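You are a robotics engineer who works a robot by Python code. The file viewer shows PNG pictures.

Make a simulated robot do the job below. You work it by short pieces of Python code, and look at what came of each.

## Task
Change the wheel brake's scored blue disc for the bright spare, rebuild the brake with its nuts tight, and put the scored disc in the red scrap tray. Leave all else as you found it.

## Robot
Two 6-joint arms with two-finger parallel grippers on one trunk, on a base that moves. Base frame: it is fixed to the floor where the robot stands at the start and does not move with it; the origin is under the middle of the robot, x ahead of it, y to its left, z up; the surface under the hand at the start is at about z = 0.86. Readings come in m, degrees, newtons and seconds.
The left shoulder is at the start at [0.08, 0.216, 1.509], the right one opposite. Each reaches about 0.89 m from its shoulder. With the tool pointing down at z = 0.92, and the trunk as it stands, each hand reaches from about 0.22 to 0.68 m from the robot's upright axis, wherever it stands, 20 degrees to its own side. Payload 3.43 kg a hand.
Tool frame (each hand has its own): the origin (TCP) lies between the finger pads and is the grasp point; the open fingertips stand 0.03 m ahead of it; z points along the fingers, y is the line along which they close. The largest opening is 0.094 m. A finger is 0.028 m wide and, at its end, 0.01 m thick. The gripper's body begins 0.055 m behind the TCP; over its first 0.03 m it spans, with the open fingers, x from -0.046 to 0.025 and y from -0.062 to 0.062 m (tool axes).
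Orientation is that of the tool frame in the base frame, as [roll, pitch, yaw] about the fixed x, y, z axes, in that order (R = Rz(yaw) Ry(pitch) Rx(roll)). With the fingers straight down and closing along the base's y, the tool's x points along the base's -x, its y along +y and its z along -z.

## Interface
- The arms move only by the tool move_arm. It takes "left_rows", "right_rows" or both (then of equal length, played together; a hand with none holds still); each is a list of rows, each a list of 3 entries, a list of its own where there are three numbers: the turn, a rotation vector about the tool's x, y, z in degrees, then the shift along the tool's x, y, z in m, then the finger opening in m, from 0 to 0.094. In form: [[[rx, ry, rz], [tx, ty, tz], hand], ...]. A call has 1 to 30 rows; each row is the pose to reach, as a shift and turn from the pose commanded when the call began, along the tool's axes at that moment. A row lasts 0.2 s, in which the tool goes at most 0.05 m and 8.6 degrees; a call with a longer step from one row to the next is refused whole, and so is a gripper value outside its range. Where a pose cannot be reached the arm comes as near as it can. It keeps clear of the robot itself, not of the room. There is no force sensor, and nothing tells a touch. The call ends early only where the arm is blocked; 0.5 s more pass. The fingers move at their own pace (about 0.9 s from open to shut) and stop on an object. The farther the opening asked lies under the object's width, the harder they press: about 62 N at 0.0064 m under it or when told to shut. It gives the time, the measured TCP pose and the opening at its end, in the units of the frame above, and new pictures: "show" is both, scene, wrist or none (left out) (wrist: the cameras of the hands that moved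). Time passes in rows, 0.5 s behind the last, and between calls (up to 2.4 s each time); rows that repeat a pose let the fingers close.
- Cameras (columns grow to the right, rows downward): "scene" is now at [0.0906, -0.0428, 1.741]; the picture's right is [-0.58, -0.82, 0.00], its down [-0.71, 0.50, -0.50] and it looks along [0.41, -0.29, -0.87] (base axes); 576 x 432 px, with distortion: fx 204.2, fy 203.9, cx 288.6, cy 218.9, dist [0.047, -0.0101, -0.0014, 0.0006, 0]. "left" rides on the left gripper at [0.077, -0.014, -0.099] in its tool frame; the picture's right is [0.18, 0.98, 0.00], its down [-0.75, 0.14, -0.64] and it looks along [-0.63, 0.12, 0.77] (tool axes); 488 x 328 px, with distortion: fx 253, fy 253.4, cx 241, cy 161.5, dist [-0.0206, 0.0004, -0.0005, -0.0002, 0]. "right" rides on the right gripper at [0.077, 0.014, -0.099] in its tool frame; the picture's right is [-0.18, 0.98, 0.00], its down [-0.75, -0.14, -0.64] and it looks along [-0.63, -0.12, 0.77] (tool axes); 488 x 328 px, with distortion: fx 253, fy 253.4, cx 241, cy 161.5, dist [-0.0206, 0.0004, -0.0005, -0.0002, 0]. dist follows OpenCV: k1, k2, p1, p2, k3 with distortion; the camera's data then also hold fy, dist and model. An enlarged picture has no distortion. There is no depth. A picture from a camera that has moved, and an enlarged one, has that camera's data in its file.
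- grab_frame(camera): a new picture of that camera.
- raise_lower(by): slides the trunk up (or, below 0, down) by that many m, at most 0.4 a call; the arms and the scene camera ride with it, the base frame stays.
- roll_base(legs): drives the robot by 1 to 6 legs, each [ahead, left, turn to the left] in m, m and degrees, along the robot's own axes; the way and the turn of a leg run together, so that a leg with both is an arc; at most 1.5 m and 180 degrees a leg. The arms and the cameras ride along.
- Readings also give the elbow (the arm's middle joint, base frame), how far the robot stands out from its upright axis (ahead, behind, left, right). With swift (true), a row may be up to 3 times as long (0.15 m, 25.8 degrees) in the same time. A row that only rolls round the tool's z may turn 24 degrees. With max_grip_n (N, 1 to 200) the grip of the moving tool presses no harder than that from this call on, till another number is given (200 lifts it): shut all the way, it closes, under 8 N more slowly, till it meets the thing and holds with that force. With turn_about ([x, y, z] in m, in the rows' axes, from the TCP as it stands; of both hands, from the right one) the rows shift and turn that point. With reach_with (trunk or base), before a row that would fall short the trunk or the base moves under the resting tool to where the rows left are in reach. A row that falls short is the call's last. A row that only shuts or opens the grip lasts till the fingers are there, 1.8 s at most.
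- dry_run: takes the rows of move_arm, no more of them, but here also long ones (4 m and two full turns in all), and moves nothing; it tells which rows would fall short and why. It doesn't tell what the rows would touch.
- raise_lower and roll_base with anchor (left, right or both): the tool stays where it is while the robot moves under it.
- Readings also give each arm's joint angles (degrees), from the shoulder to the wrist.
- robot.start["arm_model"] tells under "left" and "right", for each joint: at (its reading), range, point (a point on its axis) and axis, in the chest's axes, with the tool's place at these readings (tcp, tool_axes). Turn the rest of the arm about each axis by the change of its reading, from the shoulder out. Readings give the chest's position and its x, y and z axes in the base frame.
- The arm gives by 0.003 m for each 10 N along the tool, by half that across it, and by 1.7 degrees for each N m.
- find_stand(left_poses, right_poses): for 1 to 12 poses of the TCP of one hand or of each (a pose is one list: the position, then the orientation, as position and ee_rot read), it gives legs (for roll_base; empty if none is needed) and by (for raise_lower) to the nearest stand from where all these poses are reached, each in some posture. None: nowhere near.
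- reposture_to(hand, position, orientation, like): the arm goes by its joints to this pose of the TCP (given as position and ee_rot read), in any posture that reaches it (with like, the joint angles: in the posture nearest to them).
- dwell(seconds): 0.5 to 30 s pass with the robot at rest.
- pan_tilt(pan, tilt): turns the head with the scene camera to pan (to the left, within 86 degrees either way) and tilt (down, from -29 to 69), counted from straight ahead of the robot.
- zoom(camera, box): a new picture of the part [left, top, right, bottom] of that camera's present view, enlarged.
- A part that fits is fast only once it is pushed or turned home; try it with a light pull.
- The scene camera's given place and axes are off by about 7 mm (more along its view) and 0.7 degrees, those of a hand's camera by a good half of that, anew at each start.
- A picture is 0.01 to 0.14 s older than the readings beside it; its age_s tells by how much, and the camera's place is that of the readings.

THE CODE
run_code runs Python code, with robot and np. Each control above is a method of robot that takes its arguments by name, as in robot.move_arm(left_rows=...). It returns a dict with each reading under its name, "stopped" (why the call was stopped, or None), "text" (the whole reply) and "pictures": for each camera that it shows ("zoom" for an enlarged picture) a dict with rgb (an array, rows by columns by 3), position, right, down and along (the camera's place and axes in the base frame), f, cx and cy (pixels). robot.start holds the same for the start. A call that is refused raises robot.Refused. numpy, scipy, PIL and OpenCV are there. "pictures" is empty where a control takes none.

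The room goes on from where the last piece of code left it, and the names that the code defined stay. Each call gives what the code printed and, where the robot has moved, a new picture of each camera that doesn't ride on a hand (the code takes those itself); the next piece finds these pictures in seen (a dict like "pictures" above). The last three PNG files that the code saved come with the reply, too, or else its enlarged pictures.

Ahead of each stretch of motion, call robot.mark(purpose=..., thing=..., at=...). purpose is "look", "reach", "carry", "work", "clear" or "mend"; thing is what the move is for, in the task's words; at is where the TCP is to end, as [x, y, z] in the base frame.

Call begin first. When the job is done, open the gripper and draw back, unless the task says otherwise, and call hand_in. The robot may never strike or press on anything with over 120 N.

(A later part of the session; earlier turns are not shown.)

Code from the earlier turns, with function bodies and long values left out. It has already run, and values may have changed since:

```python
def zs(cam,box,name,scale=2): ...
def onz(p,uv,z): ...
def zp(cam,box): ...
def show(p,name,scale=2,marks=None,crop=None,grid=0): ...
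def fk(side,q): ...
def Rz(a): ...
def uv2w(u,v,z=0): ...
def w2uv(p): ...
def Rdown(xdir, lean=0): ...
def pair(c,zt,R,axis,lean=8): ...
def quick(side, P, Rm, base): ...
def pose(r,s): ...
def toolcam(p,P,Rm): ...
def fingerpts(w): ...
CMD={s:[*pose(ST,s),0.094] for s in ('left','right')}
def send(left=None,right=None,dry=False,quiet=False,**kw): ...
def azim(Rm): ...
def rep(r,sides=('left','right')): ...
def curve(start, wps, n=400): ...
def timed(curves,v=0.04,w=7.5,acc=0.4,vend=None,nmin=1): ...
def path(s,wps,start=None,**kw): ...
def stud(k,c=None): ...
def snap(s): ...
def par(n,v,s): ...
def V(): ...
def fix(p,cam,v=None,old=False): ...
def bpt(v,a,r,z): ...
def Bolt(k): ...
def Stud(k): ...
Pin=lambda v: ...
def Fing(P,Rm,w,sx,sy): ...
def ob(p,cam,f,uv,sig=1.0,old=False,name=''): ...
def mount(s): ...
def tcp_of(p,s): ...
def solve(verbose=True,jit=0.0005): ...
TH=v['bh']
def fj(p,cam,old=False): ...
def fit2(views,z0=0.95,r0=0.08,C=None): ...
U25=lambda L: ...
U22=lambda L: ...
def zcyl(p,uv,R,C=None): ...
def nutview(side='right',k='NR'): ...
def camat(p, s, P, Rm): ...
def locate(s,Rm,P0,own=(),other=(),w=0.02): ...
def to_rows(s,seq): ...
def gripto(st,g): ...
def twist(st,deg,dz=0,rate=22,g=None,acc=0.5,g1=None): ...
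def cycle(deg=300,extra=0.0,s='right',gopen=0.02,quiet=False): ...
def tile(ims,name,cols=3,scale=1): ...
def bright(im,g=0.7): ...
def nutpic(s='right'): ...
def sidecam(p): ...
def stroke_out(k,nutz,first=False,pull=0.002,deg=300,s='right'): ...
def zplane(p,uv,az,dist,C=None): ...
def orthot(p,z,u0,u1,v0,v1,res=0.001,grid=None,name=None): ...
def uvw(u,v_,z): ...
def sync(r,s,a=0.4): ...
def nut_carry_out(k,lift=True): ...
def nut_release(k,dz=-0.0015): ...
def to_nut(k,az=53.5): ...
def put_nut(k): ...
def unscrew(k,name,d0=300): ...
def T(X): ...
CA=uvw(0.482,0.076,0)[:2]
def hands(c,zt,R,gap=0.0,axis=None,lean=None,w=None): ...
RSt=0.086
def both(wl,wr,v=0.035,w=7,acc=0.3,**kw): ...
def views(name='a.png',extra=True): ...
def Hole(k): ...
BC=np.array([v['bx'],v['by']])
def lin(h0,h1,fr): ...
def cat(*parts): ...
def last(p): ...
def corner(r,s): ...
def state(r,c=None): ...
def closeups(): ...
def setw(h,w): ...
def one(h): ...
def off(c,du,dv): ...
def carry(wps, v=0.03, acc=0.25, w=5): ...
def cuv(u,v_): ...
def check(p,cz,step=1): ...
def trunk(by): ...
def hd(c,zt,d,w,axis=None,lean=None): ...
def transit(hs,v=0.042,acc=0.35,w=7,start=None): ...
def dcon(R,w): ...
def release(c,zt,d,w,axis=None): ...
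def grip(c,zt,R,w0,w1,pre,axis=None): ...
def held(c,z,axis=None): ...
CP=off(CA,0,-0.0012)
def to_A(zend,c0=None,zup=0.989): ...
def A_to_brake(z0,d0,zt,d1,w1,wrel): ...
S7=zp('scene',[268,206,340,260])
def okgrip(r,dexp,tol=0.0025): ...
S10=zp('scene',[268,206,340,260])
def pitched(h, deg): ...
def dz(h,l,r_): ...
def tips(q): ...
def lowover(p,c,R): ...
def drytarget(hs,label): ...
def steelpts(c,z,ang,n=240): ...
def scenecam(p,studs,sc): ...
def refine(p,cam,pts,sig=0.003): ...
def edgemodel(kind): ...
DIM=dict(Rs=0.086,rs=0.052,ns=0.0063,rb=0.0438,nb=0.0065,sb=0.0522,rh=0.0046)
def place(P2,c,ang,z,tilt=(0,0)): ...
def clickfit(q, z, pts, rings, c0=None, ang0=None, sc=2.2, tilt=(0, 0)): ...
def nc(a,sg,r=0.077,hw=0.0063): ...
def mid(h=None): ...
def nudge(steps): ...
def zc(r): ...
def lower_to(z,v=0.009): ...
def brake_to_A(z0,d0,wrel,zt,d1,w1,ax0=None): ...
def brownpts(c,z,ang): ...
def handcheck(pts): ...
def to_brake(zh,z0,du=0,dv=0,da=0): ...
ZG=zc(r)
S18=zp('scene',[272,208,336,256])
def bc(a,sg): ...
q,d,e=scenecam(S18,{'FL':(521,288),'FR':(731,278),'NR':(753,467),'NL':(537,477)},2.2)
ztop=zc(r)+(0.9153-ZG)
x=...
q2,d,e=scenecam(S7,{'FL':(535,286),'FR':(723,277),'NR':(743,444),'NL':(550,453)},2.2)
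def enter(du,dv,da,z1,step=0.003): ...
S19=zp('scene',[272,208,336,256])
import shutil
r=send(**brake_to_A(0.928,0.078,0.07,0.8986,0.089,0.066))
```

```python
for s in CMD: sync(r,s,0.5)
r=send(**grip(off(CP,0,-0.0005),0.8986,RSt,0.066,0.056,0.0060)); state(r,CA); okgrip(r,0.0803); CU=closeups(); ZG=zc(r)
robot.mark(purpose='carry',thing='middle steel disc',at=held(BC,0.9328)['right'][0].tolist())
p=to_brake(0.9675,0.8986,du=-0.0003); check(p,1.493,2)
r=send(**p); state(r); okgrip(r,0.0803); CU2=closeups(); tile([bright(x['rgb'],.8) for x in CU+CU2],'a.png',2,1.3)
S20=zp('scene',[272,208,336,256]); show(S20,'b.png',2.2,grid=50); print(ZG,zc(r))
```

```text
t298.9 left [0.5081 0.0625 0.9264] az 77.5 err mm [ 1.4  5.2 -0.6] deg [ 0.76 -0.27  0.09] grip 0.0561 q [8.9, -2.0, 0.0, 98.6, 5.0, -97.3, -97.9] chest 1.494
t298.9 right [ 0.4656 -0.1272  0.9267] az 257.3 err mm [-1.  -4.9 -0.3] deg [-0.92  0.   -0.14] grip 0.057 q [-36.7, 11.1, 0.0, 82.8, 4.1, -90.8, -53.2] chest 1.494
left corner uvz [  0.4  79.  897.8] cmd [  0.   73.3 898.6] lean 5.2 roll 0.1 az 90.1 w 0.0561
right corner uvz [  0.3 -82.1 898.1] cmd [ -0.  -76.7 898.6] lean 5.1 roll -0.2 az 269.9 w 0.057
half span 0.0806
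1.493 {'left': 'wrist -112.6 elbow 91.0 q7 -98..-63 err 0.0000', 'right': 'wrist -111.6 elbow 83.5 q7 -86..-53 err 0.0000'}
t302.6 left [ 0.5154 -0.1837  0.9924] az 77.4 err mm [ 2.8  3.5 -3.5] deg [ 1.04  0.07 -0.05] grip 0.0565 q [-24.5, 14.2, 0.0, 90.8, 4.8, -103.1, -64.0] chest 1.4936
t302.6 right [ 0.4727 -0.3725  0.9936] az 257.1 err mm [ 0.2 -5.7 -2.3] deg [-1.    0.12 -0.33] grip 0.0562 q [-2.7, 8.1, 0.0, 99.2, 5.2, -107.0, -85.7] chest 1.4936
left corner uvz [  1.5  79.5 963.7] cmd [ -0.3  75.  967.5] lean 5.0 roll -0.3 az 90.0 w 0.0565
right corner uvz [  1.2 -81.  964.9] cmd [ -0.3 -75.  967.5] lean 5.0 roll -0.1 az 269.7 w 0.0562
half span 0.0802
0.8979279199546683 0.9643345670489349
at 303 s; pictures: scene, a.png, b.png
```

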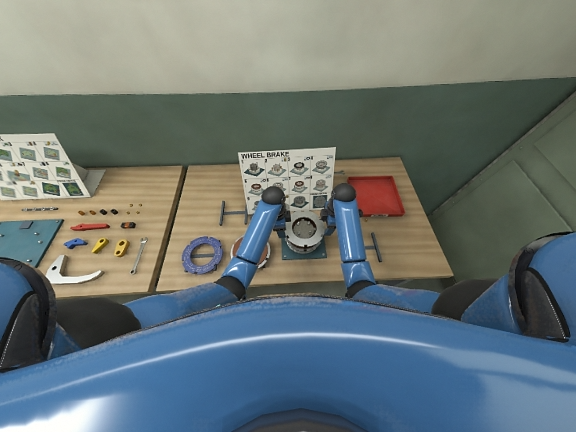

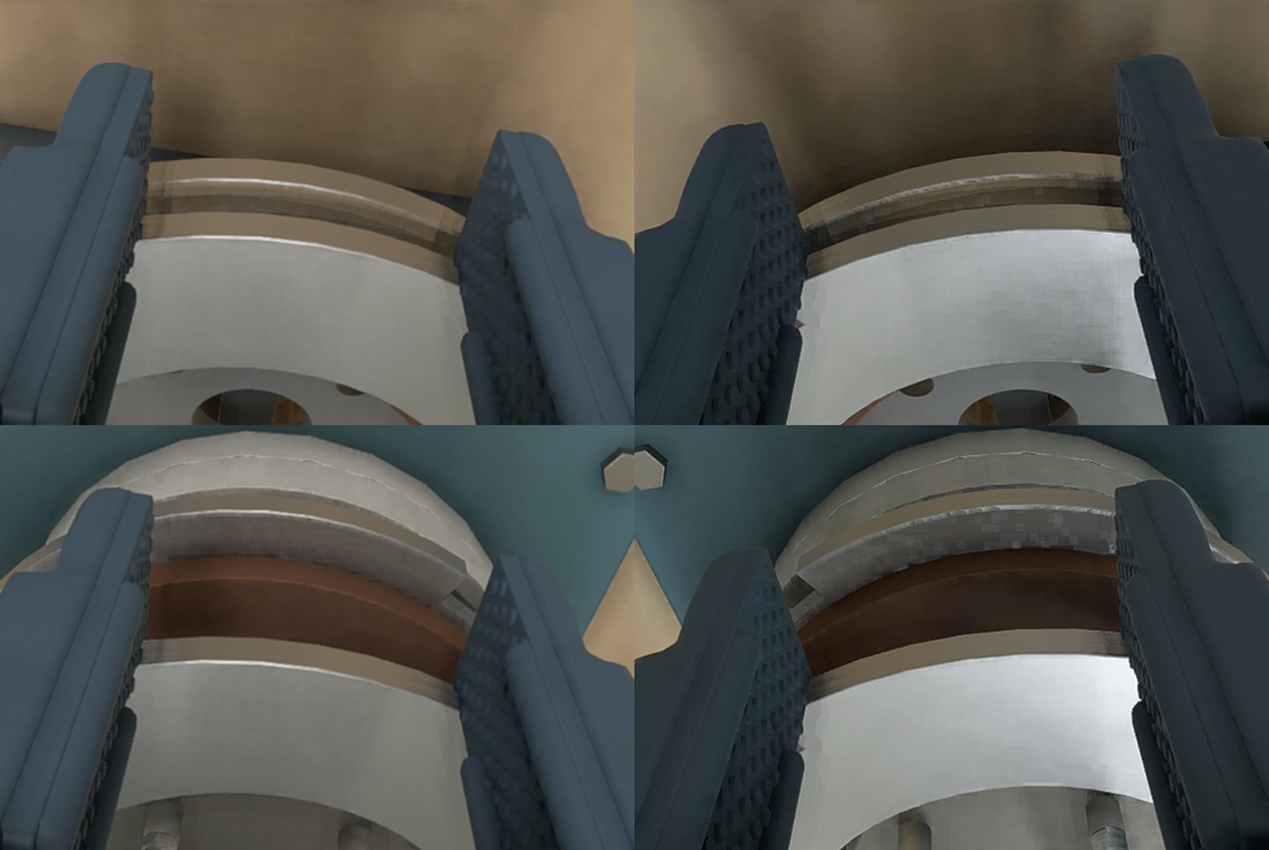

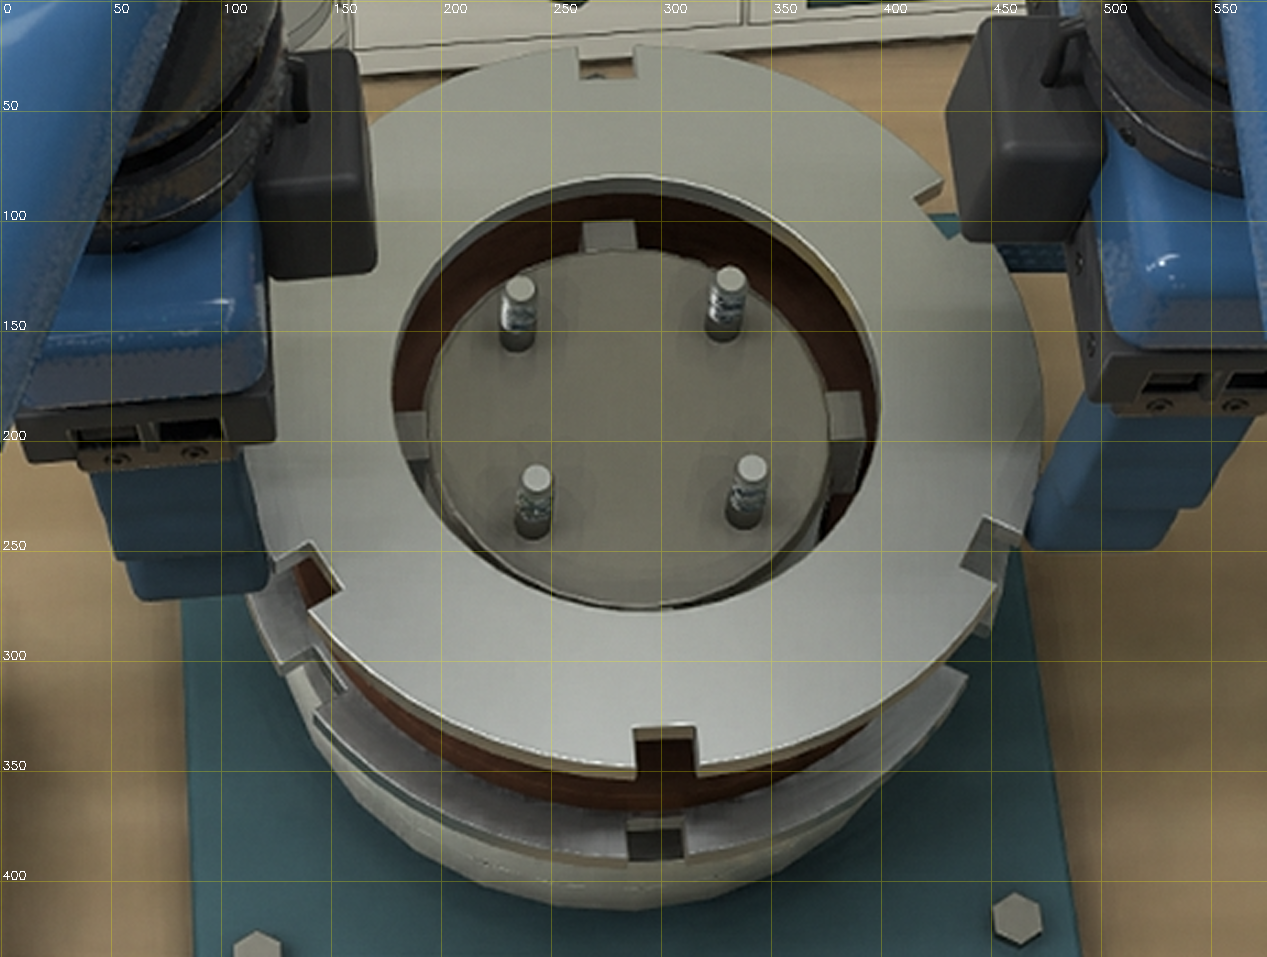

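```python
q,d,e=scenecam(S20,{'FL':(520,288),'FR':(730,278),'NR':(752,467),'NL':(536,477)},2.2); print(d,e)
ztop=zc(r)+(0.9059-ZG)
x=clickfit(q,ztop,[(nc(0,1),(580,79)),(nc(0,-1),(637,78)),(nc(180,-1),(633,727)),(nc(180,1),(695,725)),(nc(120,-1),(311,541)),(nc(120,1),(344,588)),(nc(-60,1),(914,199)),(nc(-60,-1),(948,239)),(nc(-120,1),(983,516)),(nc(-120,-1),(960,566))],[(0.052,(391,385)),(0.052,(882,400)),(0.052,(650,611)),(0.052,(618,175))])
show(q,'a.png',2.2,marks=[(place(edgemodel('steel')[0],off(BC,x[0],x[1]),TH+x[2],ztop),(255,0,0))])
```

```text
[-1.3  0.6  2.1] [-0.1 -0.2 -0.  -0.1 -0.   0.   0.1  0.2]
du 1.57 dv -1.08 mm, turn -0.86 deg [ 0.9  0.9  0.6  0.5  0.4 -1.   0.3 -1.1  1.7 -0.5  1.4 -0.6 -1.5  0.1 -1.4  1.2 -1.1  0.3 -1.5 -0.4  0.7  0.6 -0.2  1.1]
at 303 s; pictures: a.png
```

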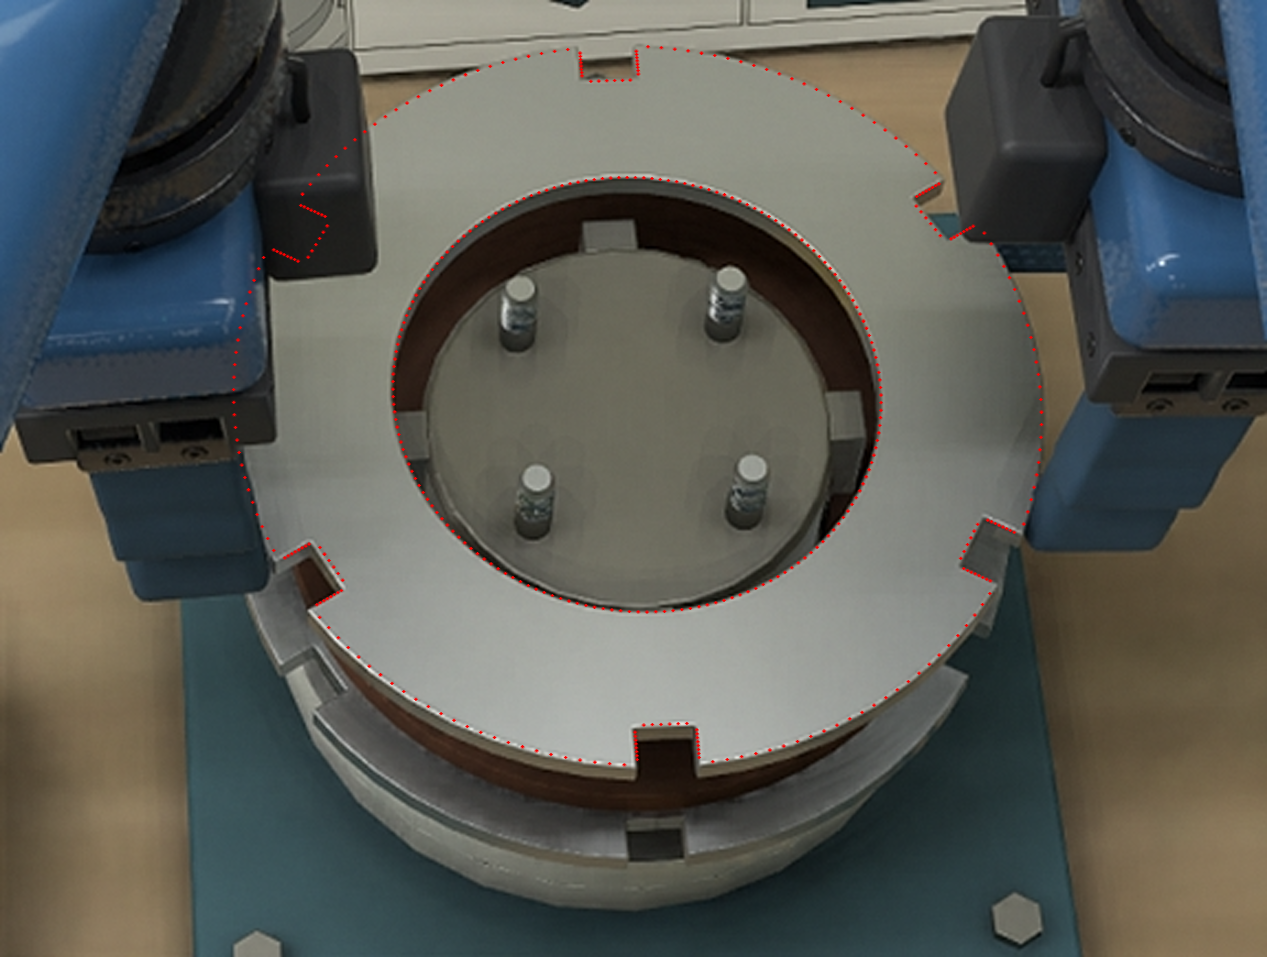

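```python
r=send(**enter(-0.0017,0.00105,0.86,0.954)); state(r); CU=closeups(); S21=zp('scene',[272,208,336,256]); show(S21,'b.png',2.2)
```

```text
t304.3 left [ 0.5109 -0.1814  0.9802] az 78.4 err mm [ 1.   4.1 -2.2] deg [ 1.12 -0.03  0.1 ] grip 0.0564 q [-24.7, 13.3, 0.0, 89.7, 4.5, -100.9, -63.1] chest 1.4926
t304.3 right [ 0.4728 -0.3701  0.9789] az 258.1 err mm [ 0.3 -4.4 -3.5] deg [-1.04  0.42 -0.16] grip 0.0561 q [-2.9, 7.9, 0.0, 96.9, 5.1, -104.6, -86.8] chest 1.4926
left corner uvz [ -3.1  80.8 951.5] cmd [ -3.1  76.  954. ] lean 4.9 roll -0.2 az 91.0 w 0.0564
right corner uvz [  0.4 -78.7 950.2] cmd [ -0.9 -73.9 954. ] lean 4.9 roll 0.2 az 270.7 w 0.0561
at 304 s; pictures: scene, a.png, b.png
```

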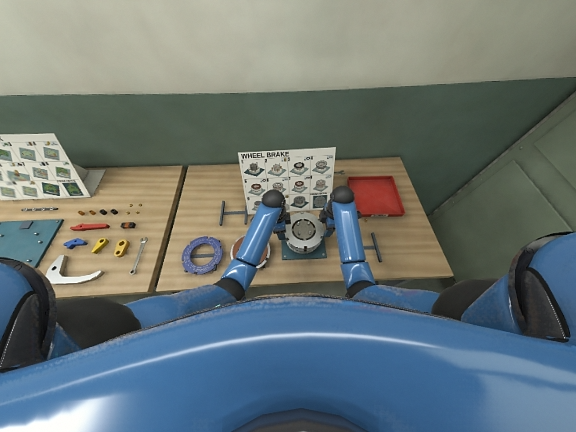

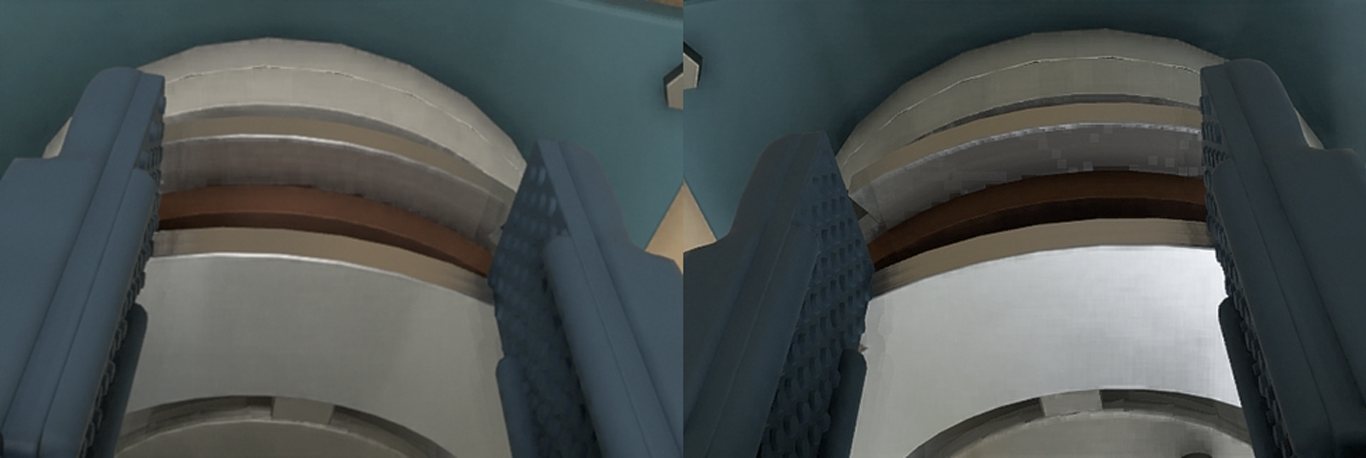

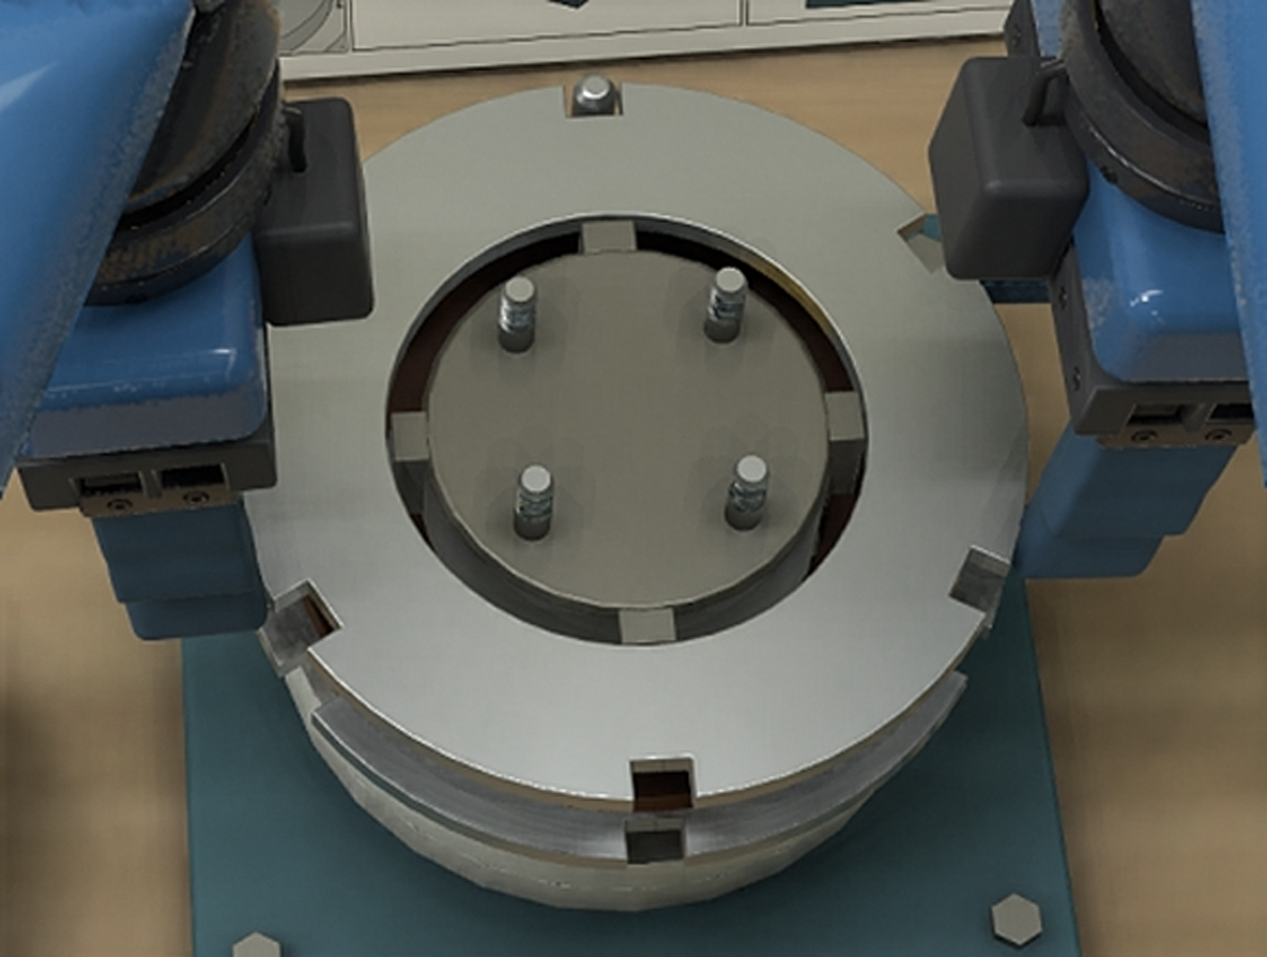

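```python
r=send(**lower_to(0.9325)); state(r); assert abs(zc(r)-0.9324)<0.0018
handcheck(steelpts(BC,0.9403,TH)); shutil.copy('a.png','c.png')
robot.mark(purpose='reach',thing='upper brown disc',at=hd(CP,0.8941,0.066,0.08)['right'][0].tolist())
r=send(**brake_to_A(0.9325,0.091,0.058,0.8947,0.079,0.08)); state(r,CA)
for s in CMD: sync(r,s,0.5)
r=send(**grip(off(CP,-0.0005,-0.001),0.8941,0.075,0.08,0.068,0.0053)); state(r,CA); okgrip(r,0.066); CU=closeups(); ZG=zc(r); assert abs(ZG-0.893)<0.002
robot.mark(purpose='carry',thing='upper brown disc',at=held(BC,0.9443)['right'][0].tolist())
p=to_brake(0.969,0.8941,du=-0.0007); check(p,1.493,2)
r=send(**p); state(r); okgrip(r,0.066); CU2=closeups(); tile([bright(x['rgb'],.8) for x in CU+CU2],'a.png',2,1.3)
S22=zp('scene',[272,208,336,256]); show(S22,'b.png',2.2,grid=50); print(ZG,zc(r))
```

```text
t305.4 left [ 0.5109 -0.1821  0.9606] az 78.4 err mm [ 1.   3.4 -0.3] deg [ 1.1  -0.12  0.11] grip 0.0565 q [-24.7, 13.1, 0.0, 86.4, 4.5, -97.3, -63.3] chest 1.494
t305.4 right [ 0.4726 -0.3721  0.96  ] az 258.1 err mm [ 0.1 -6.4 -0.9] deg [-1.1   0.13 -0.19] grip 0.0561 q [-2.8, 7.6, 0.0, 93.8, 5.0, -101.1, -87.2] chest 1.494
left corner uvz [ -2.9  80.1 931.9] cmd [ -3.1  76.  932.5] lean 4.9 roll -0.1 az 91.0 w 0.0565
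right corner uvz [  0.8 -80.7 931.3] cmd [ -0.9 -73.9 932.5] lean 4.9 roll -0.1 az 270.7 w 0.0561
t309.0 left [0.5085 0.0622 0.9223] az 77.3 err mm [ 0.9  0.4 -0.8] deg [ 0.1  -0.02 -0.12] grip 0.0798 q [9.5, -1.8, 0.0, 97.7, 5.9, -97.0, -98.6] chest 1.4935
t309.0 right [ 0.4656 -0.1262  0.922 ] az 257.7 err mm [-0.2 -0.5 -1.1] deg [ 0.03 -0.31  0.25] grip 0.08 q [-36.8, 10.8, 0.0, 82.5, 4.7, -89.5, -53.6] chest 1.4935
left corner uvz [  0.7  78.5 893.9] cmd [ -0.   77.8 894.7] lean 5.9 roll -0.0 az 89.9 w 0.0798
right corner uvz [ -0.  -80.6 893.7] cmd [  0.  -80.2 894.7] lean 6.1 roll -0.3 az 270.3 w 0.08
t310.7 left [0.5034 0.0479 0.9207] az 77.5 err mm [ 0.4  4.5 -1.8] deg [ 1.02 -0.02  0.06] grip 0.0687 q [6.5, -2.4, 0.0, 98.4, 5.1, -96.5, -95.6] chest 1.4935
t310.7 right [ 0.4674 -0.115   0.923 ] az 257.4 err mm [-1.6 -5.9  0.5] deg [-1.41  0.11 -0.04] grip 0.0699 q [-38.5, 12.5, 0.0, 80.4, 3.4, -89.9, -51.7] chest 1.4935
left corner uvz [ -1.2  63.8 892. ] cmd [ -0.5  58.8 894.1] lean 5.0 roll -0.2 az 90.1 w 0.0687
right corner uvz [ -0.7 -70.1 894.2] cmd [ -0.5 -63.2 894.1] lean 4.6 roll -0.2 az 270.0 w 0.0699
half span 0.0670
1.493 {'left': 'wrist -112.5 elbow 90.4 q7 -95..-62 err 0.0000', 'right': 'wrist -111.4 elbow 81.1 q7 -84..-51 err 0.0000'}
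t314.4 left [ 0.511  -0.1965  0.9954] az 77.4 err mm [ 1.8  4.2 -2. ] deg [ 1.32  0.42 -0.08] grip 0.0687 q [-26.2, 15.3, 0.0, 89.8, 4.7, -103.3, -62.3] chest 1.4929
t314.4 right [ 0.4735 -0.3577  0.9953] az 257.2 err mm [-1.7 -4.6 -2.1] deg [-1.31  0.09 -0.24] grip 0.0691 q [-4.9, 7.9, 0.0, 99.6, 4.8, -106.8, -83.7] chest 1.4929
left corner uvz [ -0.2  66.1 966.7] cmd [ -0.7  61.  969. ] lean 4.8 roll -0.7 az 90.0 w 0.0687
right corner uvz [ -1.2 -66.5 966.5] cmd [ -0.7 -61.  969. ] lean 4.7 roll -0.2 az 269.8 w 0.0691
half span 0.0663
0.8931270611494714 0.9666135673795703
at 314 s; pictures: scene, c.png, a.png, b.png
```

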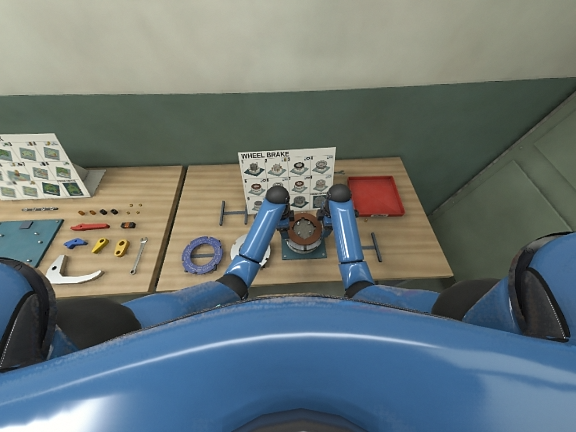

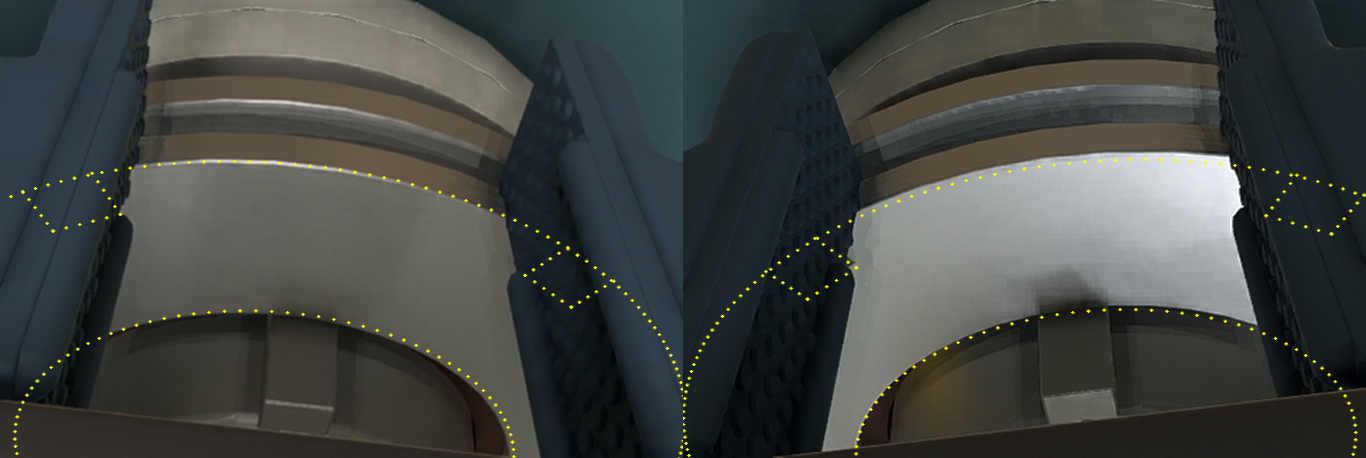

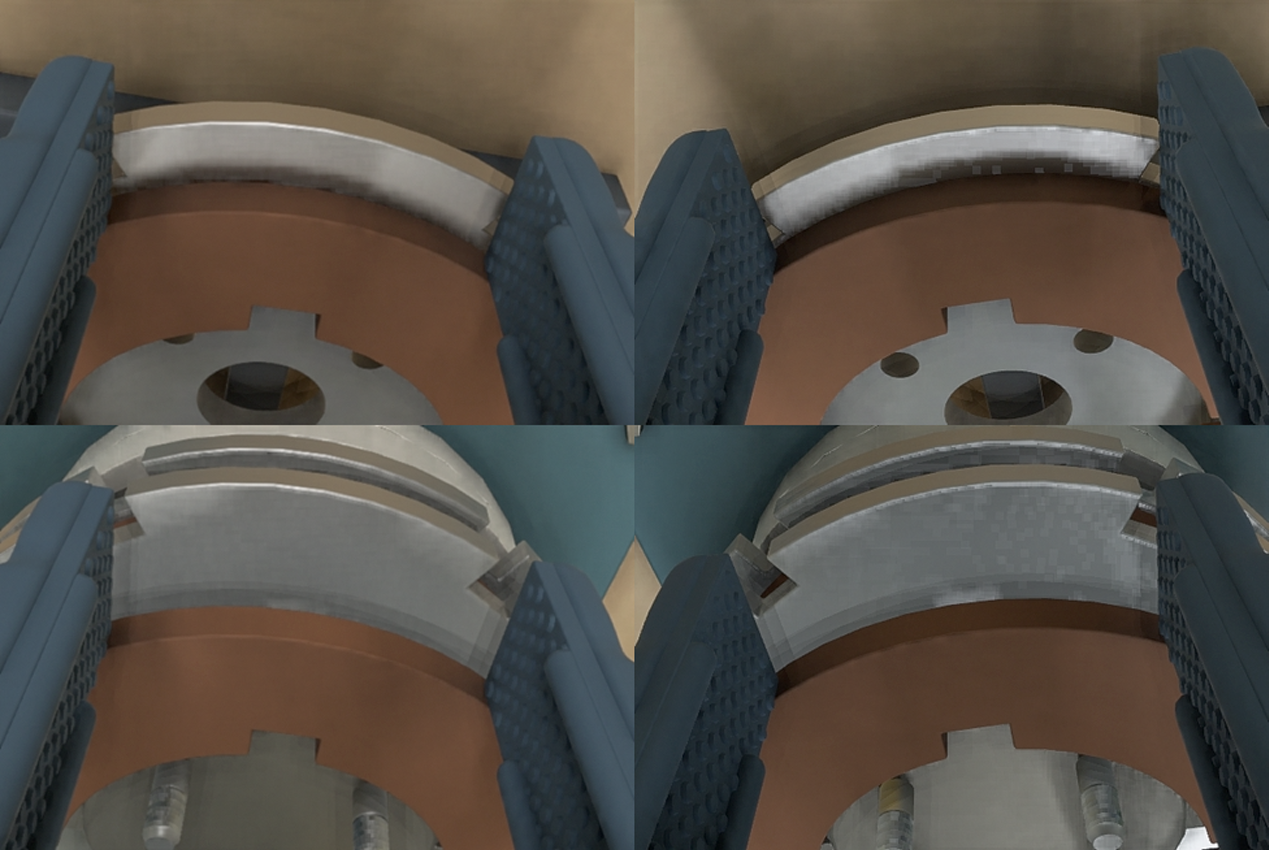

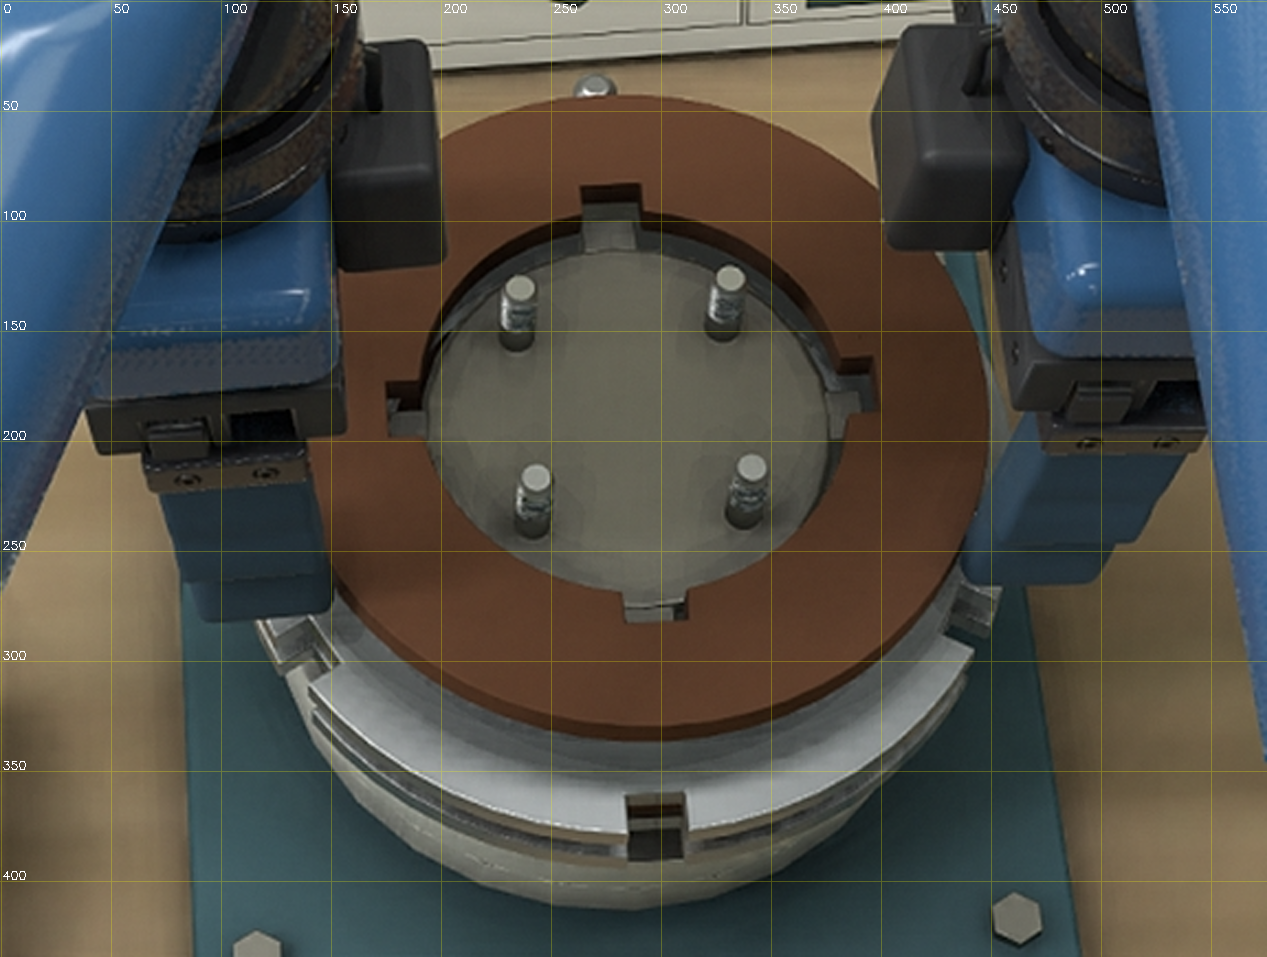

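```python
q,d,e=scenecam(S22,{'FL':(520,288),'FR':(730,278),'NR':(752,467),'NL':(536,477)},2.2); print(d,e)
ztop=zc(r)+(0.8995-ZG)
x=clickfit(q,ztop,[(bc(0,1),(580,185)),(bc(0,-1),(640,183)),(bc(90,-1),(385,381)),(bc(90,1),(388,437)),(bc(180,-1),(625,623)),(bc(180,1),(689,620)),(bc(-90,1),(873,355)),(bc(-90,-1),(876,412))],[(0.075,(625,95)),(0.075,(650,726)),(0.075,(990,415))])
assert abs(x[0])<0.002 and abs(x[1])<0.002 and abs(x[2])<1.5
r=send(**enter(-x[0]-0.00015,-x[1],-x[2],0.957)); state(r); CU=closeups(); S23=zp('scene',[272,208,336,256]); show(S23,'b.png',2.2)
```

```text
[-1.2  0.6  2.1] [-0.1 -0.2 -0.  -0.1 -0.   0.   0.1  0.2]
du -0.78 dv 0.01 mm, turn 0.28 deg [ 0.1  0.5 -0.3  0.   0.3  0.5  0.8 -0.2 -0.  -0.  -0.6 -0.2 -0.2  0.7  1.8 -0.6  0.2  0.7  1.9]
t315.7 left [ 0.5109 -0.1946  0.9835] az 77.5 err mm [ 0.7  6.3 -1.9] deg [1.2  0.34 0.3 ] grip 0.0687 q [-26.1, 15.1, 0.0, 87.8, 4.8, -101.2, -62.6] chest 1.4929
t315.7 right [ 0.4762 -0.3577  0.9843] az 256.9 err mm [ 0.8 -4.5 -1.1] deg [-1.24  0.39 -0.23] grip 0.0691 q [-4.8, 8.0, 0.0, 97.5, 4.9, -105.1, -83.8] chest 1.4929
left corner uvz [ -0.7  67.9 954.8] cmd [  0.2  61.  957. ] lean 4.9 roll -0.6 az 90.1 w 0.0687
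right corner uvz [  1.4 -65.9 955.5] cmd [ -0.4 -61.  957. ] lean 4.7 roll 0.1 az 269.5 w 0.0691
at 316 s; pictures: scene, a.png, b.png
```

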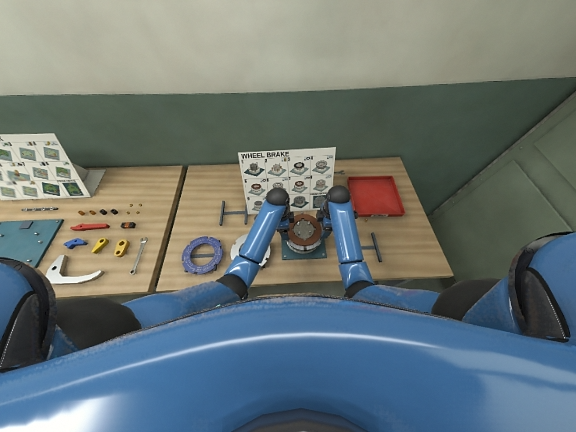

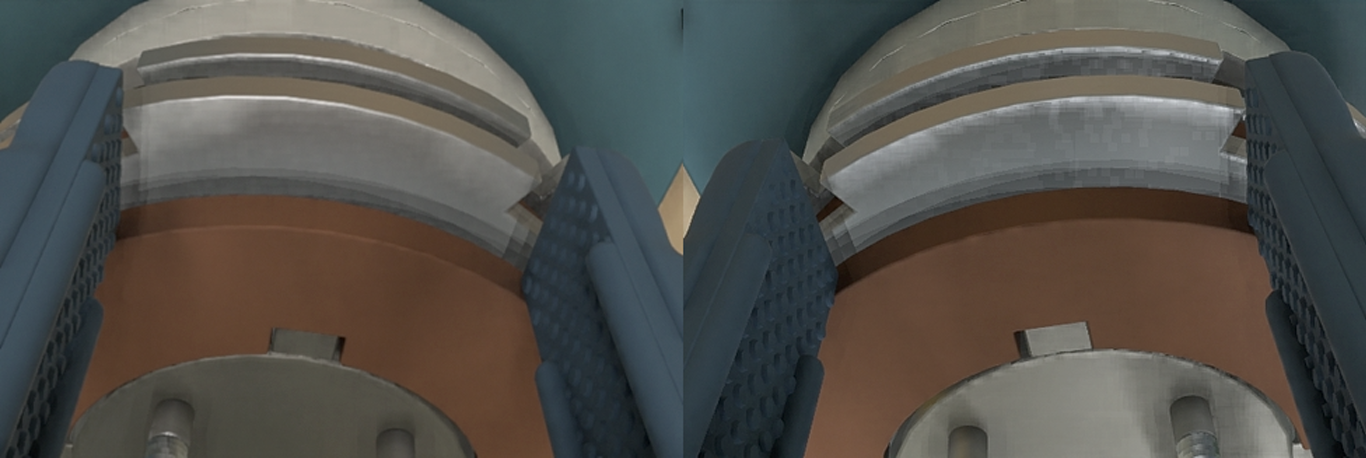

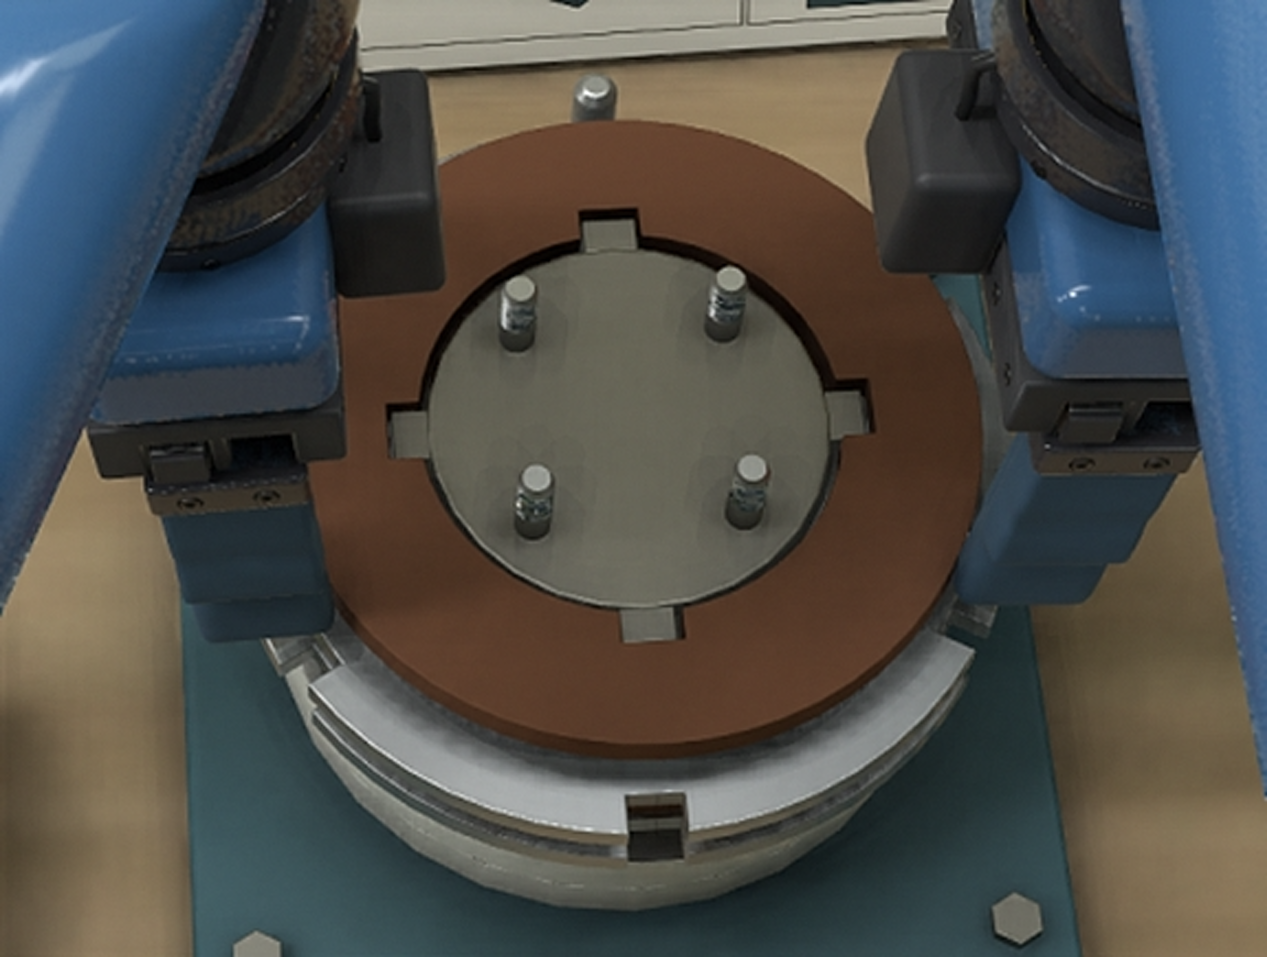

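```python
r=send(**lower_to(0.9438)); state(r); assert abs(zc(r)-0.9433)<0.0018
handcheck(brownpts(BC,0.9497,TH)); shutil.copy('a.png','c.png')
robot.mark(purpose='reach',thing='top steel disc',at=hd(CP,0.8828,0.08,0.066)['right'][0].tolist())
r=send(**brake_to_A(0.9438,0.078,0.07,0.8828,0.088,0.066)); state(r,CA)
for s in CMD: sync(r,s,0.5)
r=send(**grip(off(CP,-0.0005,-0.0007),0.8828,RSt,0.066,0.056,0.0060)); state(r,CA); okgrip(r,0.0803); CU=closeups(); ZG=zc(r); assert abs(ZG-0.882)<0.002
robot.mark(purpose='carry',thing='top steel disc',at=held(BC,0.9485)['right'][0].tolist())
p=to_brake(0.9675,0.8828,du=-0.0007); check(p,1.493,2)
r=send(**p); state(r); okgrip(r,0.0803); CU2=closeups(); tile([bright(x['rgb'],.8) for x in CU+CU2],'a.png',2,1.3)
S24=zp('scene',[272,208,336,256]); show(S24,'b.png',2.2,grid=50); print(ZG,zc(r))
```

```text
t316.8 left [ 0.5121 -0.1958  0.9718] az 77.4 err mm [ 1.9  5.1 -0.4] deg [ 0.88 -0.2   0.26] grip 0.0689 q [-26.1, 14.8, 0.0, 86.2, 4.6, -98.7, -62.8] chest 1.4949
t316.8 right [ 0.4751 -0.3577  0.9733] az 257.0 err mm [-0.3 -4.5  1.1] deg [-1.43  0.02 -0.17] grip 0.0691 q [-4.8, 7.7, 0.0, 95.7, 4.8, -102.7, -84.0] chest 1.4949
left corner uvz [  1.   66.9 943.2] cmd [  0.2  61.  943.8] lean 5.1 roll -0.0 az 90.0 w 0.0689
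right corner uvz [  0.5 -66.2 944.5] cmd [ -0.4 -61.  943.8] lean 4.6 roll -0.3 az 269.6 w 0.0691
t320.3 left [0.5104 0.0717 0.9106] az 77.4 err mm [ 0.8  1.2 -0.6] deg [-0.   -0.   -0.02] grip 0.0655 q [11.0, -1.7, 0.0, 95.4, 5.9, -94.9, -100.2] chest 1.4936
t320.3 right [ 0.4644 -0.1351  0.9121] az 257.2 err mm [ 0.6 -0.6  0.9] deg [-0.02 -0.1  -0.23] grip 0.0658 q [-35.4, 10.3, 0.0, 81.3, 4.8, -88.0, -54.7] chest 1.4936
left corner uvz [  0.5  88.1 882.2] cmd [ -0.   86.8 882.8] lean 6.0 roll 0.0 az 90.0 w 0.0655
right corner uvz [  0.8 -89.6 883.7] cmd [ -0.  -89.2 882.8] lean 6.0 roll -0.1 az 269.8 w 0.0658
t321.6 left [0.5063 0.062  0.9122] az 77.6 err mm [0.2 4.8 1. ] deg [1.24 0.03 0.15] grip 0.0568 q [8.6, -2.0, 0.0, 96.0, 4.8, -94.9, -97.6] chest 1.4936
t321.6 right [ 0.4649 -0.1283  0.9105] az 257.2 err mm [-1.1 -5.9 -0.7] deg [-0.82 -0.02 -0.24] grip 0.0562 q [-36.7, 11.0, 0.0, 80.2, 4.0, -88.1, -53.4] chest 1.4936
left corner uvz [ -1.5  78.3 883.5] cmd [ -0.5  73.1 882.8] lean 4.8 roll -0.3 az 90.2 w 0.0568
right corner uvz [ -0.1 -83.3 881.9] cmd [ -0.5 -76.9 882.8] lean 5.2 roll -0.2 az 269.8 w 0.0562
half span 0.0808
1.493 {'left': 'wrist -112.4 elbow 91.3 q7 -98..-63 err 0.0000', 'right': 'wrist -111.6 elbow 80.7 q7 -86..-53 err 0.0000'}
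t325.3 left [ 0.5139 -0.1815  0.9939] az 77.8 err mm [ 1.7  5.6 -2. ] deg [1.45 0.09 0.34] grip 0.056 q [-24.7, 14.2, 0.0, 90.8, 4.7, -103.3, -63.5] chest 1.4941
t325.3 right [ 0.4706 -0.3715  0.9947] az 257.1 err mm [-1.6 -4.8 -1.2] deg [-0.98  0.22 -0.32] grip 0.0563 q [-2.7, 7.9, 0.0, 99.5, 5.1, -107.0, -85.8] chest 1.4941
left corner uvz [ -0.4  81.5 965.1] cmd [ -0.7  75.  967.5] lean 4.6 roll -0.4 az 90.4 w 0.056
right corner uvz [ -1.1 -80.5 966. ] cmd [ -0.7 -75.  967.5] lean 5.0 roll 0.0 az 269.7 w 0.0563
half span 0.0810
0.8826848100009203 0.9655772433832879
at 325 s; pictures: scene, c.png, a.png, b.png
```

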